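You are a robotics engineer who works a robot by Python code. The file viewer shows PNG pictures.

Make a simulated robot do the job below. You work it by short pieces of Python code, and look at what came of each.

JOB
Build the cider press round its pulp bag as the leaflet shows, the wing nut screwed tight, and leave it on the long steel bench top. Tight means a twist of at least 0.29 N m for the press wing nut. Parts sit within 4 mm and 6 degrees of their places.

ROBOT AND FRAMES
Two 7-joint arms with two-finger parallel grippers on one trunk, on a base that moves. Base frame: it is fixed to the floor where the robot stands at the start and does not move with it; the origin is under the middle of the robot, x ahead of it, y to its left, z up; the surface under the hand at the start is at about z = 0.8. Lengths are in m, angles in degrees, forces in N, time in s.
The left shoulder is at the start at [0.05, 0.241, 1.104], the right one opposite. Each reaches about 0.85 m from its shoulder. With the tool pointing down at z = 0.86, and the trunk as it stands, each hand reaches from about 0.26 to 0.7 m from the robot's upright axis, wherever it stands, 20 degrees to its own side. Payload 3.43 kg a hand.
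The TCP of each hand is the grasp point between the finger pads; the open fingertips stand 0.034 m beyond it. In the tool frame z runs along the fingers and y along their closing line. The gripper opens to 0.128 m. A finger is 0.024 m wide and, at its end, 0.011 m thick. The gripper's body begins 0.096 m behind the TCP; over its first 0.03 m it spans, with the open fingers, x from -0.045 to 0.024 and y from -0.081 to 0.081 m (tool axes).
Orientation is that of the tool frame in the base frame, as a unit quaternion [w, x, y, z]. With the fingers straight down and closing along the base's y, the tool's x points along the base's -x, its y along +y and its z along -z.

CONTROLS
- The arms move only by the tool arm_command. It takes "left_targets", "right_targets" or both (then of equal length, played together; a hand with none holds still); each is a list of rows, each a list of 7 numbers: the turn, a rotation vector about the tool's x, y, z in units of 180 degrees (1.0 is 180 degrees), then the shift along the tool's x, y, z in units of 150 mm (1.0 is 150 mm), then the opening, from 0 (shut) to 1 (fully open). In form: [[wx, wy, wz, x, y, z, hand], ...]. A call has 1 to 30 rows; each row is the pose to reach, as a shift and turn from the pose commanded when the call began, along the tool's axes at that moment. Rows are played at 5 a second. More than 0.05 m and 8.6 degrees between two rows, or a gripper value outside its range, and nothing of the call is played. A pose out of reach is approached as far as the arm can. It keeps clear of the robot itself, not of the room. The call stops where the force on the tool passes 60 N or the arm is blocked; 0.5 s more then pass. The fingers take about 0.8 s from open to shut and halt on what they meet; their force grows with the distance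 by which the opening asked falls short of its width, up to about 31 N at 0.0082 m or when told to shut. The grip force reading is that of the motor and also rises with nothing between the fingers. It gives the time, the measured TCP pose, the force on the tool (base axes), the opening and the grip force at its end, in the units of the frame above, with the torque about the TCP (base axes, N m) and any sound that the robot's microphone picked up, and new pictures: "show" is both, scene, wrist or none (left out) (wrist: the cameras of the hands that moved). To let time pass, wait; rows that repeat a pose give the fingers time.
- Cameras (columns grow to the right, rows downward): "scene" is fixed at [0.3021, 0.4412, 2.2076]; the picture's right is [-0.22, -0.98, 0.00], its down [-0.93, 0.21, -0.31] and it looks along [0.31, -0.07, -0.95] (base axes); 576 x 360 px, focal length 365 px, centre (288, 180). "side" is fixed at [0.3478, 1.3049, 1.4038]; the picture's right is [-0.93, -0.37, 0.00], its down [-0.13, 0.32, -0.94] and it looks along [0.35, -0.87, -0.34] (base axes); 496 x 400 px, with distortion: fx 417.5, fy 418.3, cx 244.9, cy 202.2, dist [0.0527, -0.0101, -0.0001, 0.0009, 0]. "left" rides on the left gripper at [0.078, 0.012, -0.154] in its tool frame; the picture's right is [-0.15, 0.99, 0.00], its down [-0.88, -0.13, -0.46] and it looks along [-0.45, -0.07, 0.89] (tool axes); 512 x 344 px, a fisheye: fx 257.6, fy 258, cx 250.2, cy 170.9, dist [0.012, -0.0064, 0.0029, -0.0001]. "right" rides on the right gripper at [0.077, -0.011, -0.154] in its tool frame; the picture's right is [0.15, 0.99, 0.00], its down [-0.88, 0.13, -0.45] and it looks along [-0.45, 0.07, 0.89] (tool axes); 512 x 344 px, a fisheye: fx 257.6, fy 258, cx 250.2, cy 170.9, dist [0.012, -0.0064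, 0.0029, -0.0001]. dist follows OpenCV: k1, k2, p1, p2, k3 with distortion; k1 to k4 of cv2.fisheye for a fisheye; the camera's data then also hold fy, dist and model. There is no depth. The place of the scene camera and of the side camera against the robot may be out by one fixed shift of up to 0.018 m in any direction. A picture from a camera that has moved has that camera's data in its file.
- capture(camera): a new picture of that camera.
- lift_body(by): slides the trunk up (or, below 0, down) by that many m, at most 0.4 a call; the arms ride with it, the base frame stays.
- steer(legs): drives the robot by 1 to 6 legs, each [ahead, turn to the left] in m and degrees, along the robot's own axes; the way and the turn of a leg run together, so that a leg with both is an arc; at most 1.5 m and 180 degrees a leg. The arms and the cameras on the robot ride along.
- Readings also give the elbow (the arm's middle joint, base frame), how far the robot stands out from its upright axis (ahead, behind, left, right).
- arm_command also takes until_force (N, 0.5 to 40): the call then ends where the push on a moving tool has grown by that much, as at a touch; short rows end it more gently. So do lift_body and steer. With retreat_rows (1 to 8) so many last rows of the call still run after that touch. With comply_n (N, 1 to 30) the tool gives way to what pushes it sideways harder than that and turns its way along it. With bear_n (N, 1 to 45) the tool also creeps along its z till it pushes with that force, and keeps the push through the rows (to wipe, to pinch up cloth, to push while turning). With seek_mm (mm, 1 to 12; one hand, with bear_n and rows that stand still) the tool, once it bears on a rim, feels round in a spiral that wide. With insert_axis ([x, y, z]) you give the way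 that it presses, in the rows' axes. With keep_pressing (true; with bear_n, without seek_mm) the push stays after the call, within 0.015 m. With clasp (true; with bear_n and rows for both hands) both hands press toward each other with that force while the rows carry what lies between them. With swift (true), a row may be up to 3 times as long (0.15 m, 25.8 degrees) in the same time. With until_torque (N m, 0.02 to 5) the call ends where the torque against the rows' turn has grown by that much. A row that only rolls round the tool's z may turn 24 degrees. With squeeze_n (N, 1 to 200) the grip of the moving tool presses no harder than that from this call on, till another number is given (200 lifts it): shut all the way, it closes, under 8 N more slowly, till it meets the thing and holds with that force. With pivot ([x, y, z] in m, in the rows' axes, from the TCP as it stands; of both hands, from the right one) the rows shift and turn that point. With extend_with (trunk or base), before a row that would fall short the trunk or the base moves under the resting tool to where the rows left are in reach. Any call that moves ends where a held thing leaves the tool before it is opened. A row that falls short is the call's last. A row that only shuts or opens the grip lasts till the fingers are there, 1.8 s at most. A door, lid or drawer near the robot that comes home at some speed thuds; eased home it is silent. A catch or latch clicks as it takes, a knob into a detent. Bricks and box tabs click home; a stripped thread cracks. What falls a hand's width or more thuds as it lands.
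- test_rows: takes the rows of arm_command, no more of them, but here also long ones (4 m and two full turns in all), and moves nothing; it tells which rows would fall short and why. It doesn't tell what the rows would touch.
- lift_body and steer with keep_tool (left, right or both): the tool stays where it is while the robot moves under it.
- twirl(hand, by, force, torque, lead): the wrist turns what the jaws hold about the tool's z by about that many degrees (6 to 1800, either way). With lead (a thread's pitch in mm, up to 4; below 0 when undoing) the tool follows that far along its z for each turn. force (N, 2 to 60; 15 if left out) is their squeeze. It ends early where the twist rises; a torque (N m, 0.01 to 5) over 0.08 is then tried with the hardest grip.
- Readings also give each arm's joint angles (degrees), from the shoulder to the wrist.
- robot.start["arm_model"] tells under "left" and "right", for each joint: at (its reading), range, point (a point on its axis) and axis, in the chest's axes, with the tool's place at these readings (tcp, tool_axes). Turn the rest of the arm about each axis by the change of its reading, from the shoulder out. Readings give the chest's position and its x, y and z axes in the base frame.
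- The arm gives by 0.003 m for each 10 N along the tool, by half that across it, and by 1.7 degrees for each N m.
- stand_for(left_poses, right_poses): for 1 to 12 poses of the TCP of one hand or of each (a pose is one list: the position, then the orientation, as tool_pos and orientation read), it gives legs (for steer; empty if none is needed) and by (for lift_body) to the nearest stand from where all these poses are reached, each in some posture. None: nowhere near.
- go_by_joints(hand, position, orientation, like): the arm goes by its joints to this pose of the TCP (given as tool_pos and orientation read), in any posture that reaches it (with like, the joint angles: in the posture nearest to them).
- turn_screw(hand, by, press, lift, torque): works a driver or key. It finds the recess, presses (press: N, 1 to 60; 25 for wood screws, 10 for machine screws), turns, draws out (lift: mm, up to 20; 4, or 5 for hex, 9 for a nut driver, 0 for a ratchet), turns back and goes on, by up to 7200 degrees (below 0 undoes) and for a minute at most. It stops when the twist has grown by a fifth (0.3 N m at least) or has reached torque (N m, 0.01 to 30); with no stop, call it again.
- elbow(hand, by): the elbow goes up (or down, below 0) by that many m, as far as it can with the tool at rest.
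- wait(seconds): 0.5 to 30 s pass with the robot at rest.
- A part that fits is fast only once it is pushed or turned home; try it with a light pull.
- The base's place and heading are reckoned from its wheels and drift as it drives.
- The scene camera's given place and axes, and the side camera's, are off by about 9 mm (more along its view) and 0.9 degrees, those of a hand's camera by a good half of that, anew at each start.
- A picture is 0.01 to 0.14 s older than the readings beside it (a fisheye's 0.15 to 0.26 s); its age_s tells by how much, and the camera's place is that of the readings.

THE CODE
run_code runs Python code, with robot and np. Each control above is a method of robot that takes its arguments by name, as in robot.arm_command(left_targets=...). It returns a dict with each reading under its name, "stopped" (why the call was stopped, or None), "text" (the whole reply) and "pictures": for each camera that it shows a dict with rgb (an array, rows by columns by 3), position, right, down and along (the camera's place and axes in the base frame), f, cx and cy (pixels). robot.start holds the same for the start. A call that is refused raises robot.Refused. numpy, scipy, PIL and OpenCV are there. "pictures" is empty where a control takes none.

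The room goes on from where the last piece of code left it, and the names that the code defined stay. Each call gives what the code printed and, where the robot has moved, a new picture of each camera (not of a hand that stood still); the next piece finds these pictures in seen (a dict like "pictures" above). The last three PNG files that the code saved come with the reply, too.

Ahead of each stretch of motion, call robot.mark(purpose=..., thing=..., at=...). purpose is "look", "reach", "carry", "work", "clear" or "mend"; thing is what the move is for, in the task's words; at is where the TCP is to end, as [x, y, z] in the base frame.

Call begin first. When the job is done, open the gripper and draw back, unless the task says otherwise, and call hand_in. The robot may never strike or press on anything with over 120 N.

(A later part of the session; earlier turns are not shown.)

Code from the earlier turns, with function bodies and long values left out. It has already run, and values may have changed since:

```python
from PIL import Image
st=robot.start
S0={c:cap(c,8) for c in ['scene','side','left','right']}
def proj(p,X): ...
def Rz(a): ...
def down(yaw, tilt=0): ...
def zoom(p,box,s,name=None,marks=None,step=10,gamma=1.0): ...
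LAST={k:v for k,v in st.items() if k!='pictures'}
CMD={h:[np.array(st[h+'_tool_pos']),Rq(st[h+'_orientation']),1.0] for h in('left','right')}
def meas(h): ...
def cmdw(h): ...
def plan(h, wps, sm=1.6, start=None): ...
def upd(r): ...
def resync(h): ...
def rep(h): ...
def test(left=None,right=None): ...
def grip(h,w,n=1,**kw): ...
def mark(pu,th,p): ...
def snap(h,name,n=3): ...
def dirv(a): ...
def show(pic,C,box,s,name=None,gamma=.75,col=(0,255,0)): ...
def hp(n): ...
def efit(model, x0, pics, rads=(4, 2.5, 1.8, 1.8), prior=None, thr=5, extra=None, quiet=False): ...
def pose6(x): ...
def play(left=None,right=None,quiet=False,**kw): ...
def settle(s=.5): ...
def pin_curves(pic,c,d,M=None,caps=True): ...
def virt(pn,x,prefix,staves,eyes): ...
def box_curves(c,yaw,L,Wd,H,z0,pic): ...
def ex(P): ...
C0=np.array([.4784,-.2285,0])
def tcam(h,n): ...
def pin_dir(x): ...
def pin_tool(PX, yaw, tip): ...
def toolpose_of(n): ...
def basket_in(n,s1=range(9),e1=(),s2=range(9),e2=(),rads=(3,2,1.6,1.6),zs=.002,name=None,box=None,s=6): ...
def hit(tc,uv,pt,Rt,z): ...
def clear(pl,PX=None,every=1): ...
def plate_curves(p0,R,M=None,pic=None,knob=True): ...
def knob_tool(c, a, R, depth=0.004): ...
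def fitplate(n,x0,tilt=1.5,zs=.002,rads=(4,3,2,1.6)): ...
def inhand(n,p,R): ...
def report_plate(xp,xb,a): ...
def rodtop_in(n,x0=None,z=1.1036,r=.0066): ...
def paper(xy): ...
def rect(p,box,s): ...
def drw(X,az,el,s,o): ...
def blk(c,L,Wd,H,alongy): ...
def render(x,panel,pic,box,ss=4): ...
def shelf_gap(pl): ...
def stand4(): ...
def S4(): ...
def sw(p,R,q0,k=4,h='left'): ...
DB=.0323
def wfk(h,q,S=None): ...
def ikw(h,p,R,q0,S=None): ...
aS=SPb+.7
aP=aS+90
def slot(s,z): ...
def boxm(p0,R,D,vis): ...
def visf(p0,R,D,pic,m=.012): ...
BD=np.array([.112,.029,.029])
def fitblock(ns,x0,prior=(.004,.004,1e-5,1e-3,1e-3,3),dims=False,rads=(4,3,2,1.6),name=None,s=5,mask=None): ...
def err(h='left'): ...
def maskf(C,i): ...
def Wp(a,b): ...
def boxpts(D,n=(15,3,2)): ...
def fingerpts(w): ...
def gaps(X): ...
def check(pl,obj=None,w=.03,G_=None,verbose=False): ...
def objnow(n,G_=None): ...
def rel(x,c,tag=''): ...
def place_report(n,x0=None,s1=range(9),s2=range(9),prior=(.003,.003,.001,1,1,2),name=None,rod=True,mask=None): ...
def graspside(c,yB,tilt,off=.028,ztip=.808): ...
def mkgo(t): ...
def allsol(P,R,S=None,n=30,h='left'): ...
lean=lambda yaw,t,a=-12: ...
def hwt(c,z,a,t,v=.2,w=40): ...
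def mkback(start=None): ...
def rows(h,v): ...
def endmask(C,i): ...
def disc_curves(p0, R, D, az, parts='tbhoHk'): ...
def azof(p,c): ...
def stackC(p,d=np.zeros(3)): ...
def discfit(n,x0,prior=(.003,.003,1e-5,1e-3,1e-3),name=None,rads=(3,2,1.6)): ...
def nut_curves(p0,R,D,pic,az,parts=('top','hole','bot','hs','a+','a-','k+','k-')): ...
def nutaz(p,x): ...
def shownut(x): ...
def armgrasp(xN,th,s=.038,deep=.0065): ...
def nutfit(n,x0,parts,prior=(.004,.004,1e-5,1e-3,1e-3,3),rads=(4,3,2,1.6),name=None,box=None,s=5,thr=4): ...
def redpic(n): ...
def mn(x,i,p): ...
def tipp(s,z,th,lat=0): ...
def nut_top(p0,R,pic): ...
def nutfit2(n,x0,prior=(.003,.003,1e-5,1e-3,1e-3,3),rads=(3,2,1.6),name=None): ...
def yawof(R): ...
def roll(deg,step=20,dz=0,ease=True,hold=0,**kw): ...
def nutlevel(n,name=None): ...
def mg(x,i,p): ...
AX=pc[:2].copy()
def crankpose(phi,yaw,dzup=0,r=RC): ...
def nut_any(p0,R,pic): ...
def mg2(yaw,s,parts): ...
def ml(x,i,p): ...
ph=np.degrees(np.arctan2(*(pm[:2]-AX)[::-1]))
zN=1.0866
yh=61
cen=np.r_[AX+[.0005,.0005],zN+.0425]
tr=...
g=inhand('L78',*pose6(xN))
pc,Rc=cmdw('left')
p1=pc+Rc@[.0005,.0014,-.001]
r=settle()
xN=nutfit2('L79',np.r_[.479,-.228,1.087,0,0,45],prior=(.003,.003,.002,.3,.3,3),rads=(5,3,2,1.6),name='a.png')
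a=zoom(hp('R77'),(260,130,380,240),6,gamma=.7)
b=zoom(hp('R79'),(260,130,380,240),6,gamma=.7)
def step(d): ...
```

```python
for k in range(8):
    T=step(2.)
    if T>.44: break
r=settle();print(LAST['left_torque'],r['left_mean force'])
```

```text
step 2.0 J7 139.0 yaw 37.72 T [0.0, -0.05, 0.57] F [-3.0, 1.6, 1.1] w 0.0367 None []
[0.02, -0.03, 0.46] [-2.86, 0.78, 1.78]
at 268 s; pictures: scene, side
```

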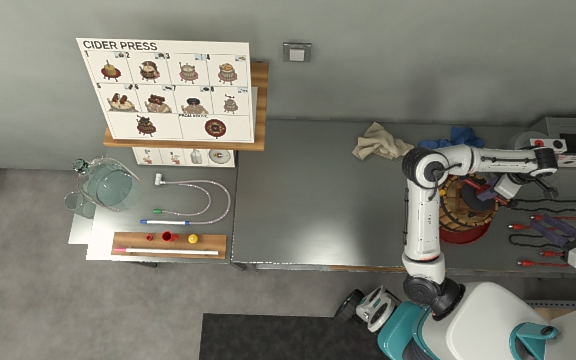

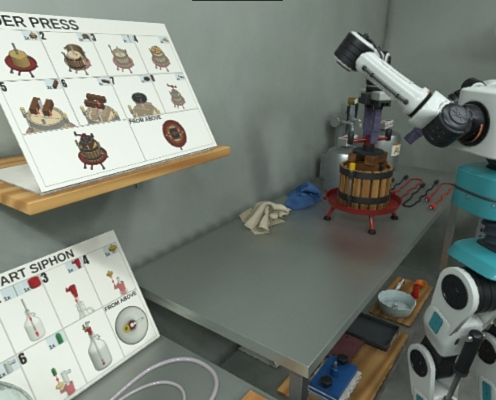

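```python
for k in range(4):
    r=settle(.7);print(LAST['t'],LAST['left_torque'],LAST['left_joint angles'][6],round(yawof(meas('left')[1]),2),[l for l in r['text'].split('\n') if 'sound' in l or 'crack' in l])
snap('left','L80',7);snap('right','R80',7)
xN2=nutfit2('L80',xN+[0,0,0,0,0,-2],prior=(.003,.003,.002,.3,.3,3),rads=(3,2,1.6));print('hand yaw',yawof(toolpose_of('L80')[1]))
for n in('L79','L80'): xb=basket_in(n)
```

```text
268.9 [0.03, -0.01, 0.38] 138.7 37.35 []
269.6 [0.0, -0.01, 0.37] 138.6 37.35 []
270.3 [0.03, -0.02, 0.29] 138.5 37.24 []
271.0 [0.04, -0.03, 0.31] 138.5 37.14 []
edges [72] rms 0.49 x [ 0.4797 -0.228   1.0855 -0.1242 -0.0163 42.9234] sig [0.0002 0.0002 0.0004 0.2713 0.2689 0.0747]
hand yaw 37.320960599401786
edges [258] rms 0.56 x [ 0.0029  0.0016 -0.0012  0.8173] sig [0.0001 0.0001 0.0002 0.0515]
edges [259] rms 0.55 x [ 0.0025  0.0004 -0.0012  0.9503] sig [0.0001 0.0001 0.0002 0.0484]
at 271 s; pictures: scene, side
```

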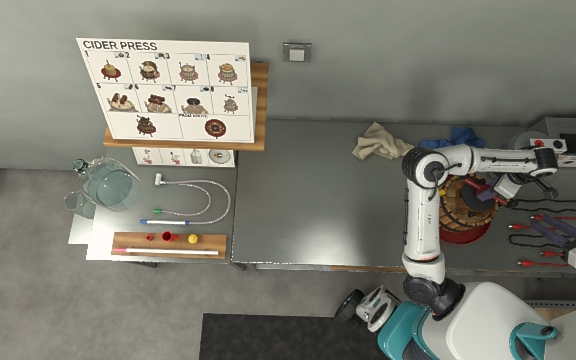

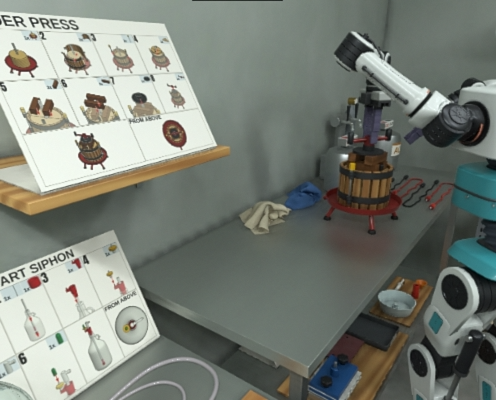

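```python
T=step(.5)
r=settle(.5);print(LAST['t'],LAST['left_torque'],round(yawof(meas('left')[1]),2))
```

```text
step 0.5 J7 138.4 yaw 37.14 T [-0.01, -0.09, 0.45] F [-2.7, 1.0, 1.0] w 0.0367 None []
271.9 [-0.04, -0.03, 0.43] 36.99
at 272 s; pictures: scene, side
```

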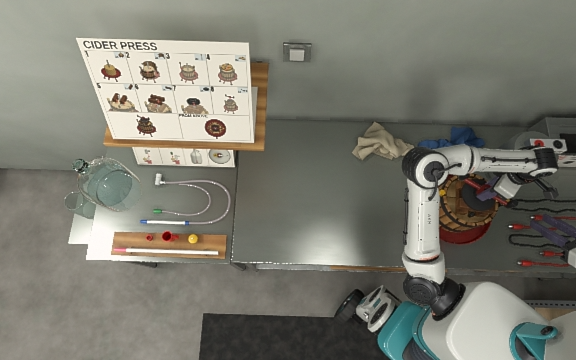

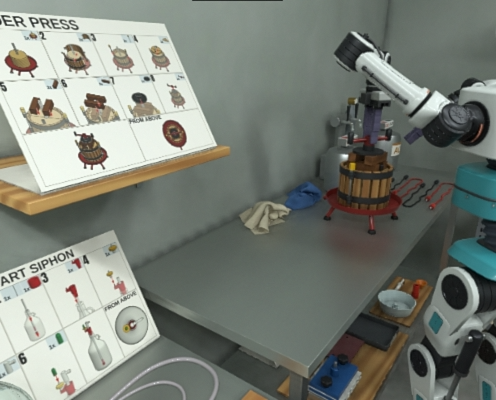

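```python
T=step(2.5)
snap('left','L81',3);xb=basket_in('L81')
```

```text
step 2.5 J7 136.1 yaw 34.71 T [0.02, 0.02, 0.62] F [-0.6, 1.3, -0.1] w 0.0371 None []
edges [263] rms 0.54 x [ 0.0032  0.0001 -0.0021  0.1392] sig [0.0001 0.0001 0.0002 0.0496]
at 272 s; pictures: scene, side
```

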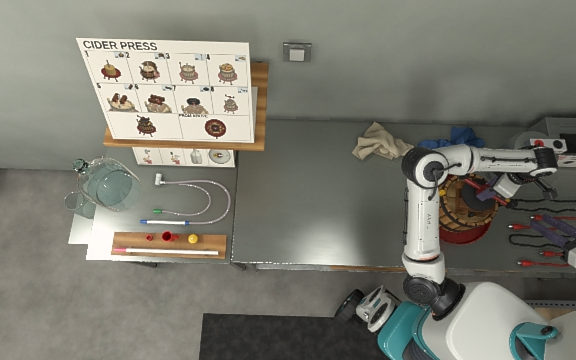

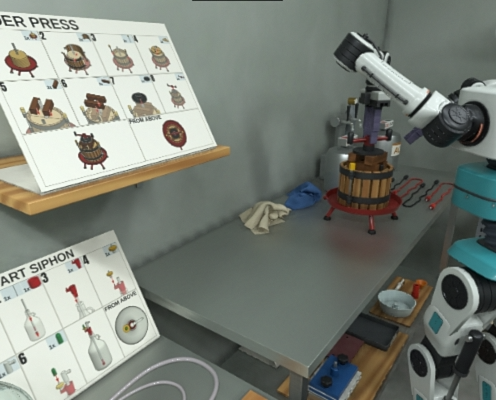

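```python
mark('clear','wing nut',meas('left')[0]+[0,0,.07])
r=robot.arm_command(left_targets=[[0,0,0,0,0,0,.056/.128]]);upd(r);resync('left');CMD['left'][2]=.056/.128;settle();rep('left')
snap('left','L82',7);snap('right','R82',7)
xN3=nutfit2('L82',xN2+[0,0,0,0,0,-2],prior=(.003,.003,.002,.3,.3,3),rads=(4,3,2,1.6),name='a.png');print('hand yaw',yawof(toolpose_of('L82')[1]))
xb=basket_in('L82');rel(xN3,C0+xb[:3],'nut');
```

```text
left t 273.8 p [ 0.4768 -0.2302  1.1285] err mm [ 0.   0.  -0.1] deg [0. 0. 0.] F [-0.5, -0.9, -0.3] T [-0.02, -0.01, -0.03] w 0.056 gf 0.1 
   q [-41.2, 138.9, 52.6, 103.0, 124.0, -82.1, 135.0] elbow [0.5229 0.0648 1.3936]
edges [80] rms 0.55 x [ 0.4796 -0.2279  1.0863 -0.1933 -0.1842 41.7122] sig [0.0002 0.0002 0.0004 0.2748 0.267  0.0814]
hand yaw 33.68454176804021
edges [269] rms 0.57 x [ 0.0023  0.0005 -0.0001  0.9088] sig [0.0001 0.0001 0.0002 0.0493]
nut along -1.0 across -0.3 z 1.0863 yaw-aS -27.3
at 274 s; pictures: scene, left, side, a.png
```

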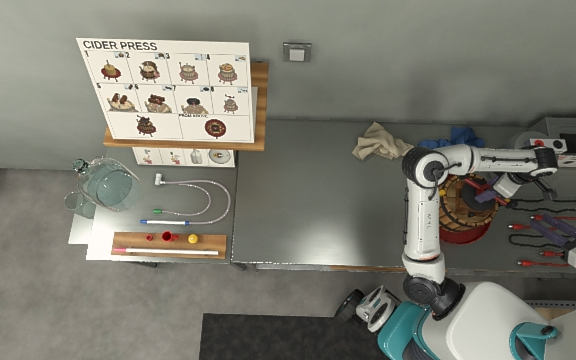

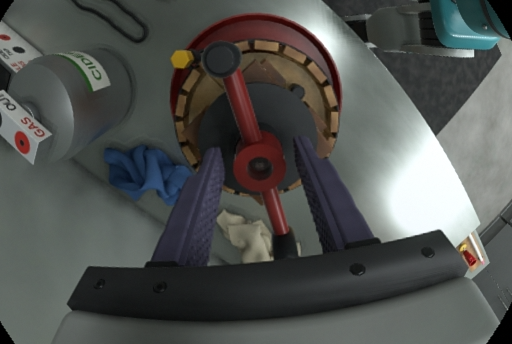

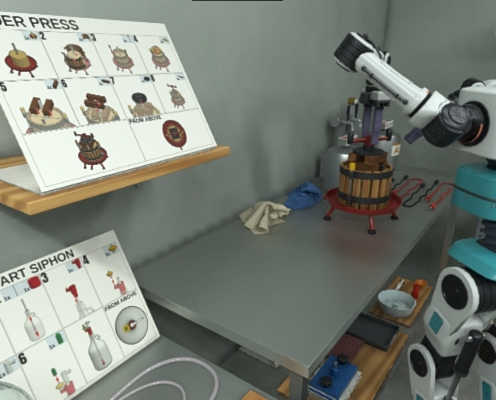

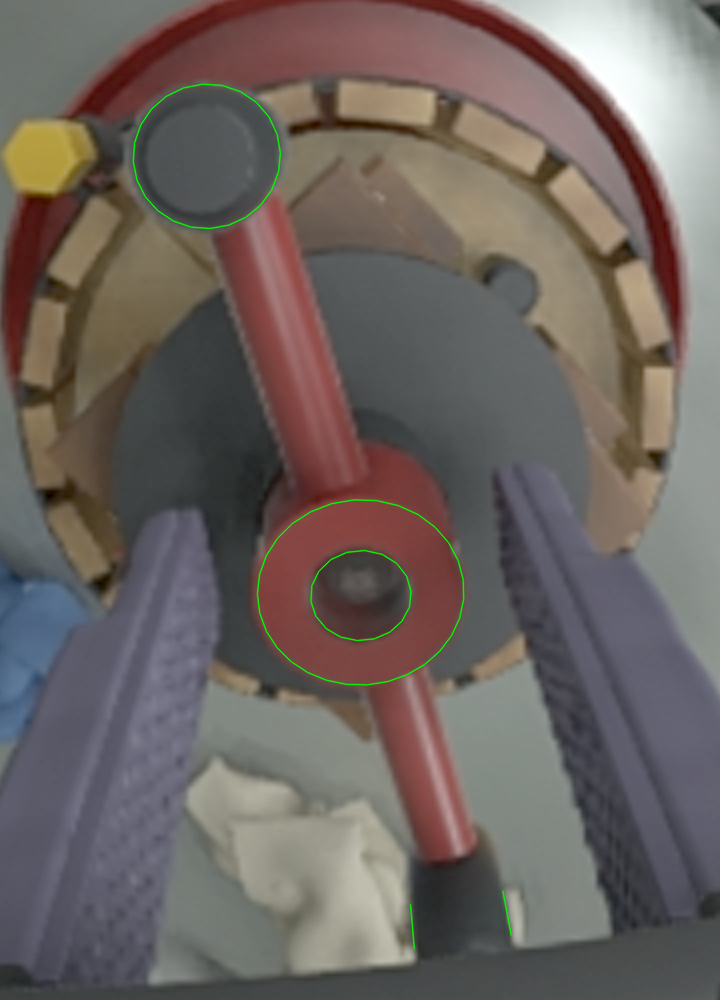

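```python
a=zoom(hp('R77'),(260,130,380,240),6,gamma=.7);b=zoom(hp('R82'),(260,130,380,240),6,gamma=.7);Image.fromarray(np.hstack([a,b])).save('b.png')
pc,Rc=cmdw('left');pr,Rr=cmdw('right')
pl=plan('left',[(pc+[0,0,.062],Rc,.06,.12),((.47,-.12,1.215),down(22),.07,.2),((.47,-.01,1.21),down(10),.08,.18)])
prr=plan('right',[(pr-Rr[:,2]*.07,Rr,.06,.05)])
r=test(left=pl,right=prr)
if 'every row' in r['text'] and 'short' not in r['text']:
    mark('clear','wing nut',pl[-1][0]);r=play(left=pl,right=prr,quiet=True);settle();rep('left');rep('right')
    snap('left','L83',7);snap('right','R83',7);snap('side','SD13',7);snap('scene','SC13',7)
    p=hp('SC13');c=proj(p,np.array([[*C0[:2],1.0]]))[0];a=zoom(p,(int(c[0])-60,int(c[1])-50,int(c[0])+60,int(c[1])+50),6,gamma=.7)
    p=hp('SD13');c=proj(p,np.array([[*C0[:2],.98]]))[0];b=zoom(p,(int(c[0])-60,int(c[1])-50,int(c[0])+60,int(c[1])+50),6,gamma=.7)
    Image.fromarray(np.hstack([a,b])).save('a.png')
```

```text
11 rows: every row is in reach
info  ["left joints allow a turn about the tool's z of: [280.0, -60.0]", "right joints allow a turn about the tool's z of: [360.0, 0.0]", 'stops so far: 1']
left t 277.4 p [ 0.4702 -0.0086  1.2102] err mm [0.2 1.4 0.2] deg [ 0.  -0.2  0.1] F [-0.3, -0.5, -0.9] T [-0.02, -0.04, -0.02] w 0.08 gf 0.2 
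   q [-0.8, 104.1, 45.6, 123.9, 130.1, -115.5, 113.4] elbow [0.5158 0.2558 1.304 ]
right t 277.4 p [ 0.2862 -0.3809  1.1556] err mm [-0.4 -0.6  1.1] deg [-0.1  0.1  0.1] F [1.0, -0.2, 0.7] T [-0.03, 0.01, -0.01] w 0.0597 gf 0.1 
   q [106.3, 46.5, -88.0, 118.4, -79.9, 52.1, -170.9] elbow [-0.1649 -0.4948  1.2809]
at 277 s; pictures: scene, right, left, side, b.png, a.png
```

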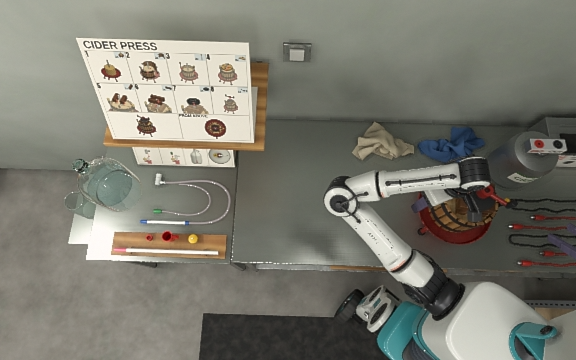

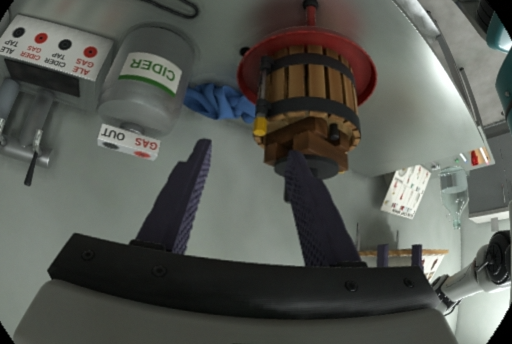

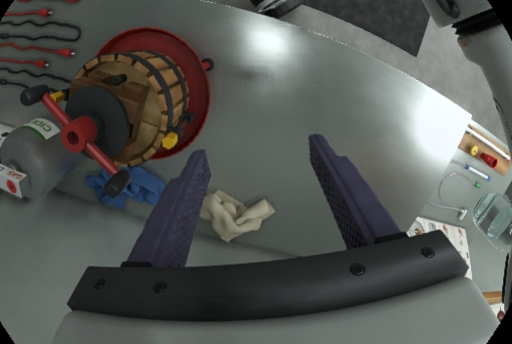

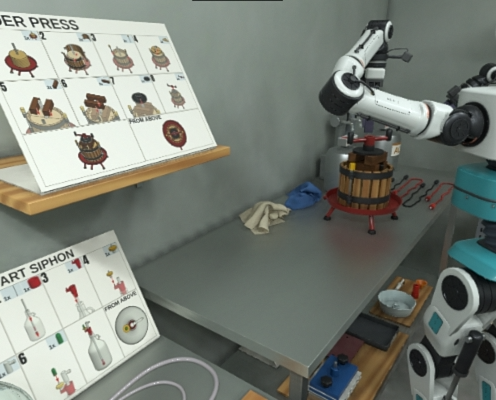

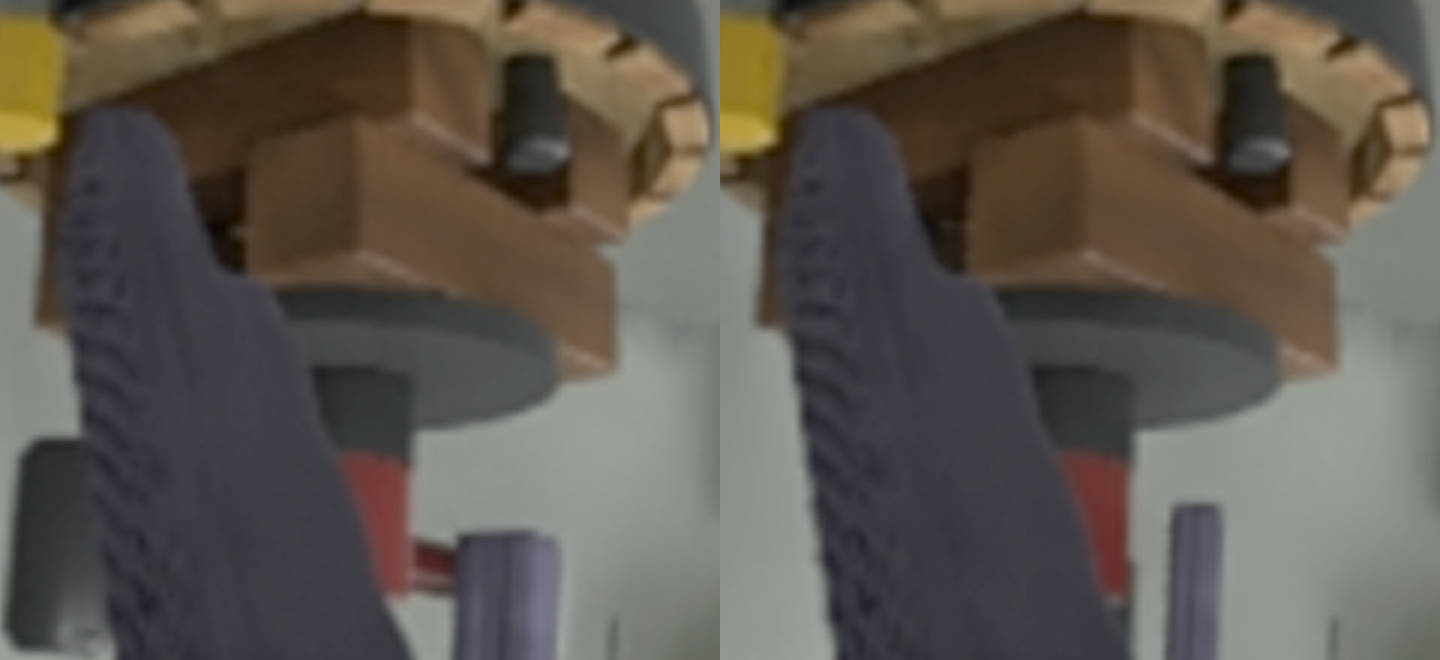

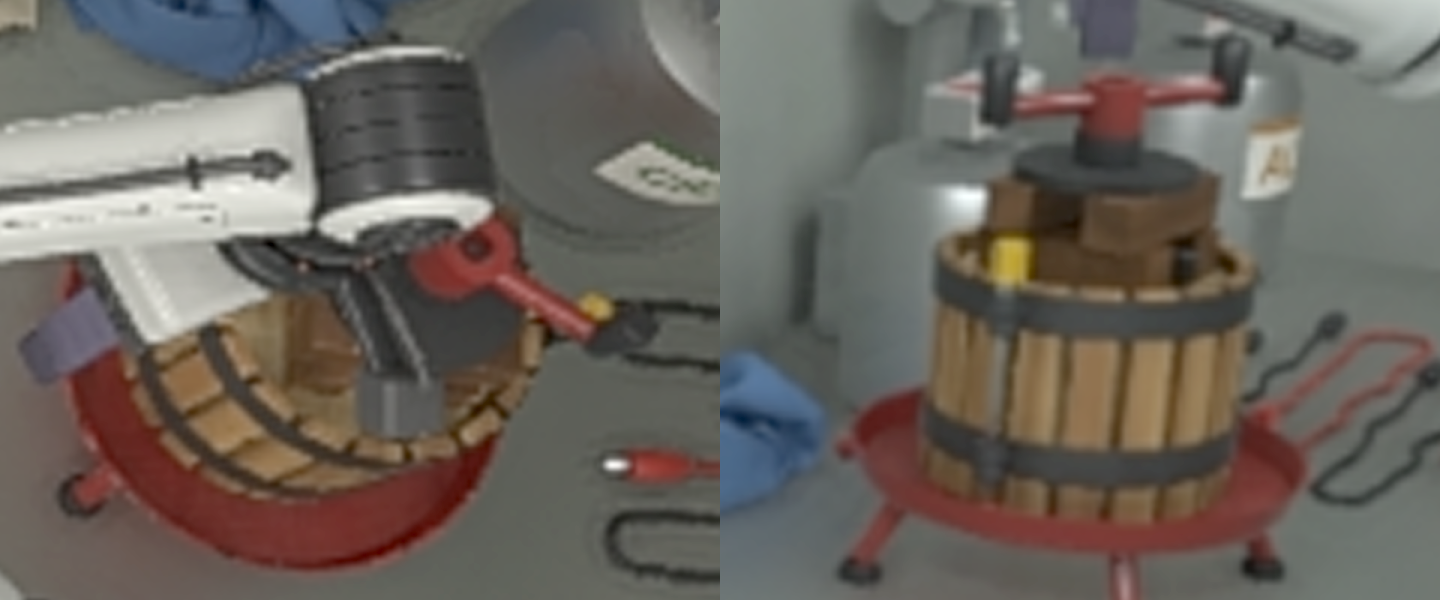

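```python
ims=[zoom(hp(n),(290,135,375,195),6,gamma=.65) for n in('R77','R79','R80','R82')]
Image.fromarray(np.vstack([np.hstack(ims[:2]),np.hstack(ims[2:])])).save('a.png')
STK={'lowL':np.r_[Wp(0,DB),.9975,0,0,aS],'lowR':np.r_[Wp(0,-DB),.9975,0,0,aS],'upF':np.r_[Wp(DB,0),1.0275,0,0,aP],'upN':np.r_[Wp(-DB,0),1.0275,0,0,aP]}
def hidden(X,p,o,me):
    cam=p['position'];h=np.zeros(len(X),bool)
    for t in np.linspace(.004,.16,60):
        d=cam-X;Y=X+d/np.linalg.norm(d,axis=1,keepdims=True)*t-o;rr=np.linalg.norm(Y[:,:2]-C0[:2],axis=1)
        h|=(rr<.056)&(Y[:,2]>1.057)&(Y[:,2]<1.067);h|=(rr<.021)&(Y[:,2]>1.057)&(Y[:,2]<1.118);h|=(rr>.081)&(rr<.097)&(Y[:,2]<1.011)
        for k,b in STK.items():
            if k==me: continue
            L=(Y-b[:3])@Rz(b[5]);h|=(abs(L[:,0])<.057)&(abs(L[:,1])<.0155)&(L[:,2]>.001)&(L[:,2]<.0305)
    return h
def fitstack(ns,show_=None):
    ps=[hp(n) for n in ns];os_=[basket_in(n)[:3] for n in ns];out={};CC=[[] for _ in ns]
    for k,b in STK.items():
        vs=[visf(b[:3]+o,Rz(b[5]),BD,p) for p,o in zip(ps,os_)]
        keep=[[~hidden(X,p,o,k) for _,X in boxm(b[:3]+o,Rz(b[5]),BD,v)] for p,o,v in zip(ps,os_,vs)]
        def m(x,i,p):
            C=[]
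            for (n,X),kk in zip(boxm(np.r_[x[:2],b[2]]+os_[i],Rz(x[2]),BD,vs[i]),keep[i]):
                C+=[(n,X[j:j+2]) for j in range(len(X)-1) if kk[j] and kk[j+1]]
            return C
        x=efit(m,np.r_[b[:2],b[5]],ps,rads=(3,2,1.6),prior=[.003,.003,3],thr=3,quiet=True);rel(np.r_[x[:2],b[2],0,0,x[2]],C0,k)
        for i,p in enumerate(ps): CC[i]+=m(x,i,p)
    return ps,CC
print('before tightening');fitstack(['L76','L77','L78'])
print('after');ps,CC=fitstack(['L82','L83'])
show(ps[0],CC[0],(160,20,360,220),5,'b.png',gamma=.6);show(ps[1],CC[1],(10,30,210,210),5,'c.png',gamma=.6);
```

```text
before tightening
edges [257] rms 0.54 x [ 0.0035  0.0002 -0.0006  0.8006] sig [0.0001 0.0001 0.0002 0.0593]
edges [304] rms 0.63 x [ 0.0016  0.0012 -0.0008  0.8632] sig [0.0001 0.0001 0.0002 0.0459]
edges [267] rms 0.56 x [ 0.002   0.0024 -0.0006  0.9596] sig [0.0001 0.0001 0.0002 0.051 ]
lowL along -0.5 across 32.3 z 0.9975 yaw-aS 0.6
lowR along 0.3 across -32.4 z 0.9975 yaw-aS 0.7
upF along 32.6 across -0.2 z 1.0275 yaw-aS -0.1
upN along -33.1 across 0.0 z 1.0275 yaw-aS 0.0
after
edges [269] rms 0.57 x [ 0.0023  0.0005 -0.0001  0.9088] sig [0.0001 0.0001 0.0002 0.0493]
edges [310] rms 0.58 x [ 0.0016 -0.0004 -0.0005  0.8904] sig [0.0001 0.0002 0.0004 0.0761]
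lowL along -0.3 across 30.9 z 0.9975 yaw-aS -0.4
lowR along 0.3 across -33.2 z 0.9975 yaw-aS -0.2
upF along 32.1 across 0.2 z 1.0275 yaw-aS -0.2
upN along -33.6 across 0.0 z 1.0275 yaw-aS -0.2
at 277 s; pictures: a.png, b.png, c.png
```

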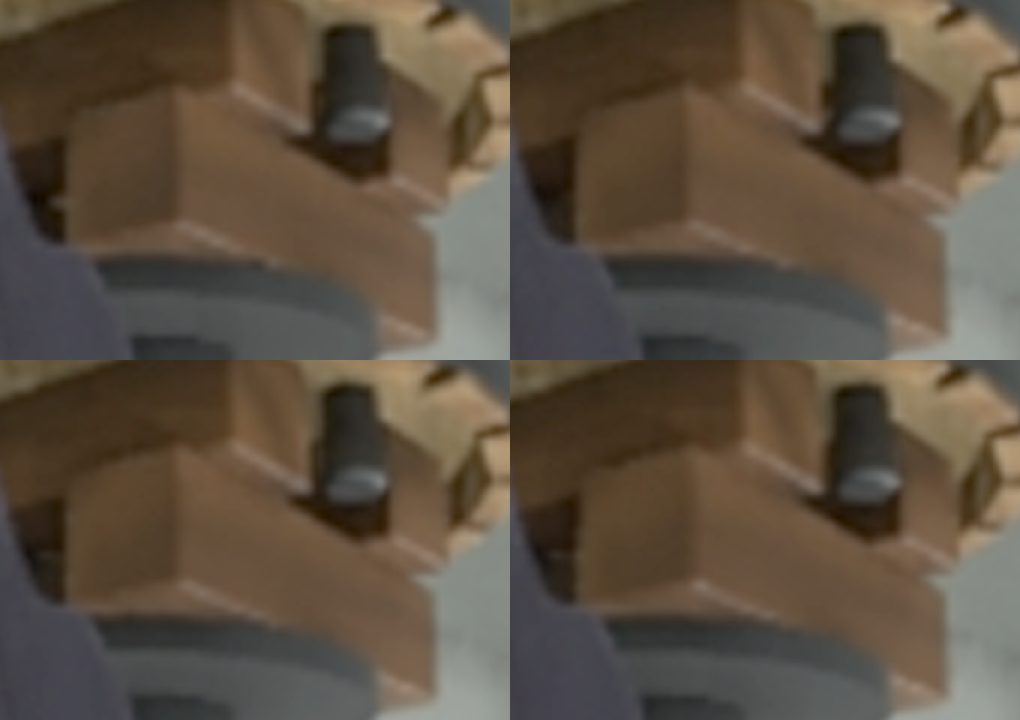

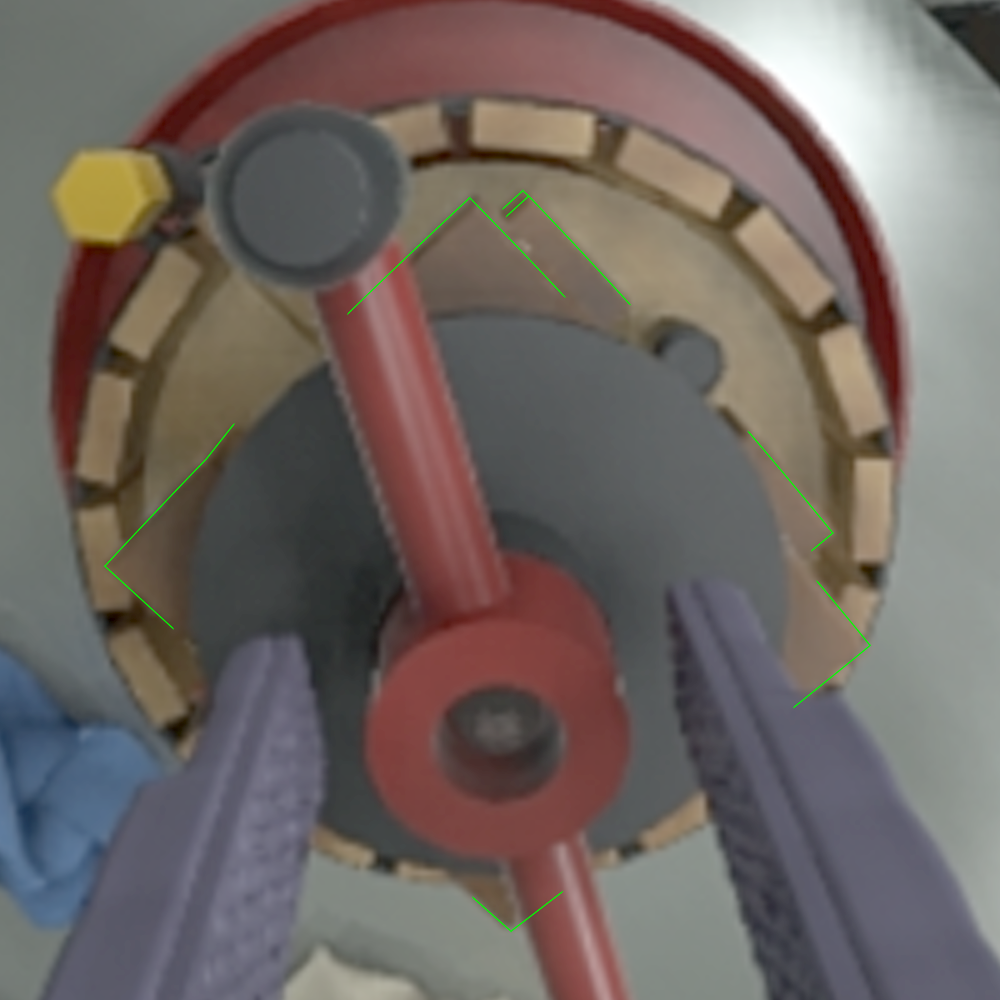

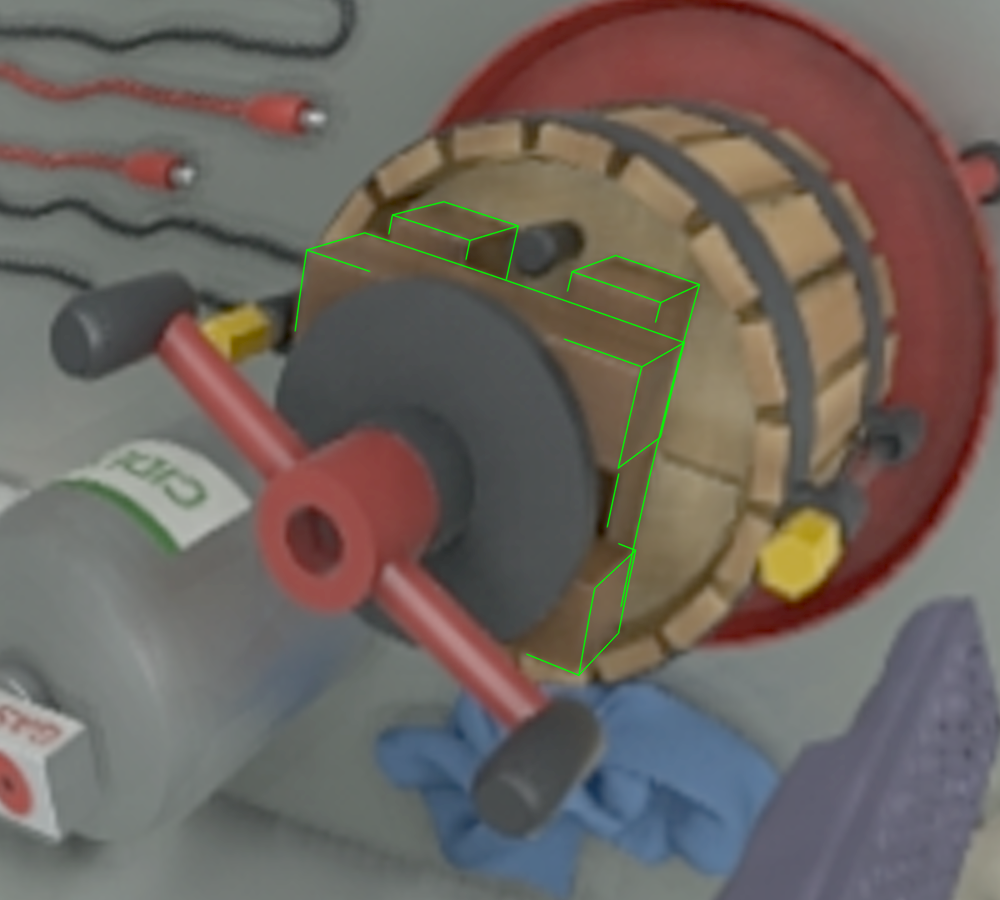

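```python
p=hp('L83');xb=basket_in('L83')
x=efit(lambda x,i,p:nut_any(x[:3],Rz(x[3]),p),np.r_[C0[:2]+xb[:2],1.0865,41.7],[p],rads=(3,2,1.5),prior=[.002,.002,.001,3]);print('nut yaw',x[3],'vs basket',x[3]-xb[3])
a=S0['scene']['rgb'];b=hp('SC13')['rgb'];c=S0['side']['rgb'];d=hp('SD13')['rgb']
Image.fromarray(np.vstack([a,b])).resize((1152,1440),Image.BICUBIC).save('a.png');Image.fromarray(np.hstack([c,d])).resize((1488,600),Image.BICUBIC).save('b.png')
```

```text
edges [310] rms 0.58 x [ 0.0016 -0.0004 -0.0005  0.8904] sig [0.0001 0.0002 0.0004 0.0761]
edges [93] rms 0.5 x [ 0.4788 -0.2272  1.0866 42.0186] sig [0.0003 0.0006 0.0007 0.1781]
nut yaw 42.01857353235721 vs basket 41.12821329996892
at 277 s; pictures: a.png, b.png
```

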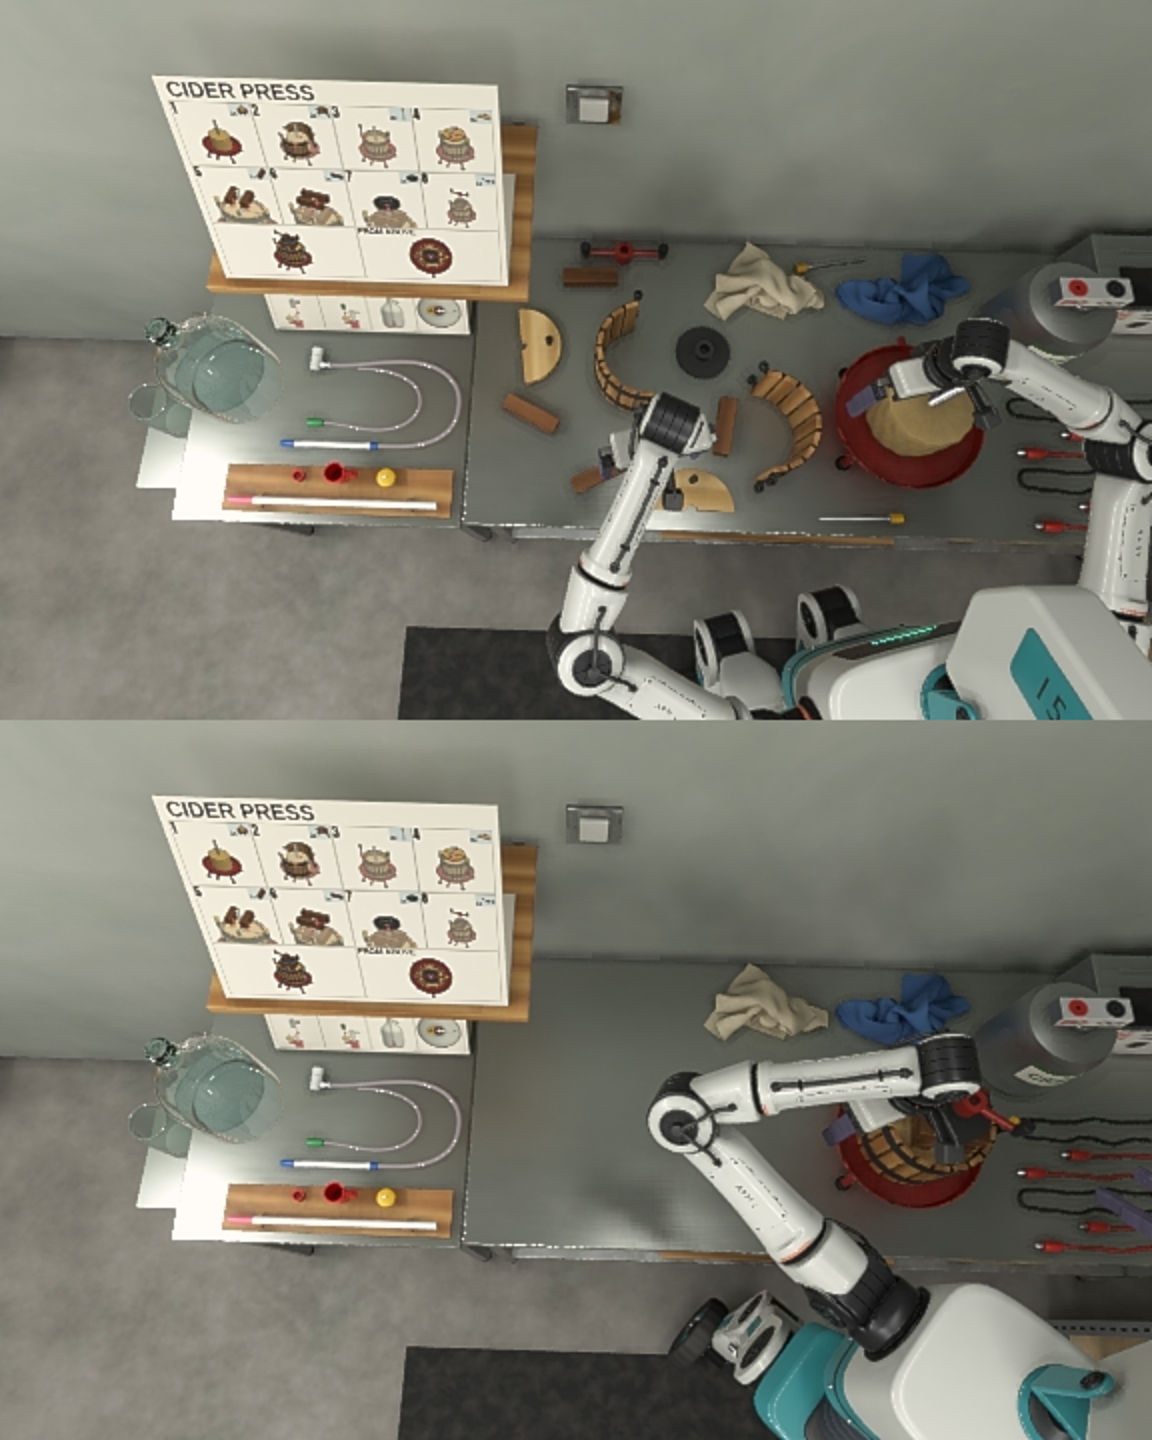

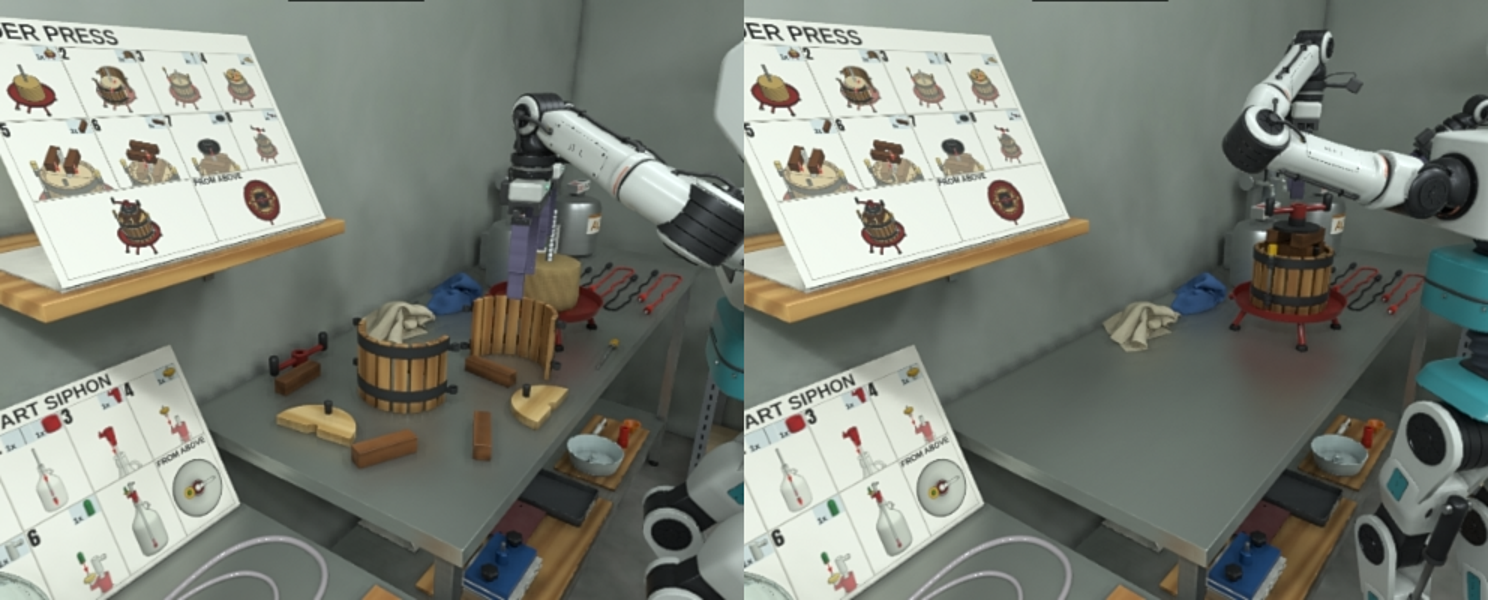

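```python
settle(5);snap('left','L84',7)
p=hp('L84');xb2=basket_in('L84')
x2=efit(lambda x,i,p:nut_any(x[:3],Rz(x[3]),p),x,[p],rads=(2,1.5),prior=[.002,.002,.001,3]);print('nut yaw vs basket',x2[3]-xb2[3],'before',x[3]-xb[3])
```

```text
edges [311] rms 0.58 x [ 0.0016 -0.0004 -0.0006  0.8878] sig [0.0001 0.0002 0.0004 0.0753]
edges [92] rms 0.49 x [ 0.4786 -0.2269  1.0869 42.0183] sig [0.0003 0.0006 0.0007 0.1784]
nut yaw vs basket 41.13049872647349 before 41.12821329996892
at 282 s; pictures: scene, side
```

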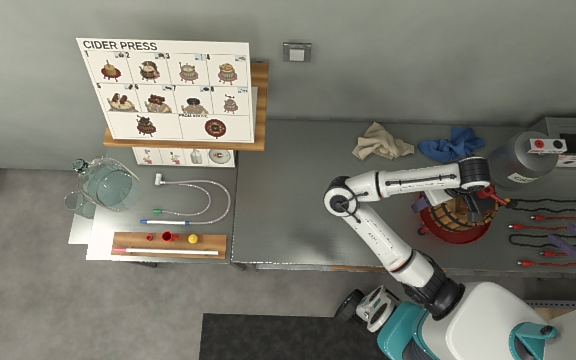

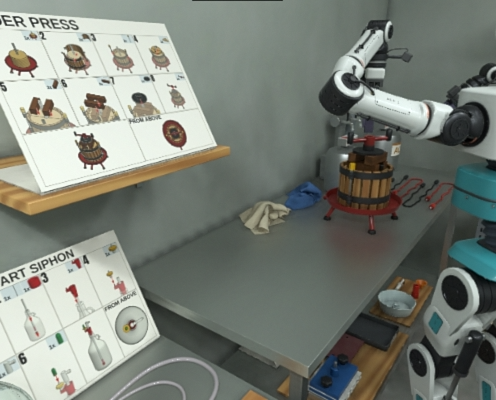

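Request:
hand_in()

```text
Handed in.
```

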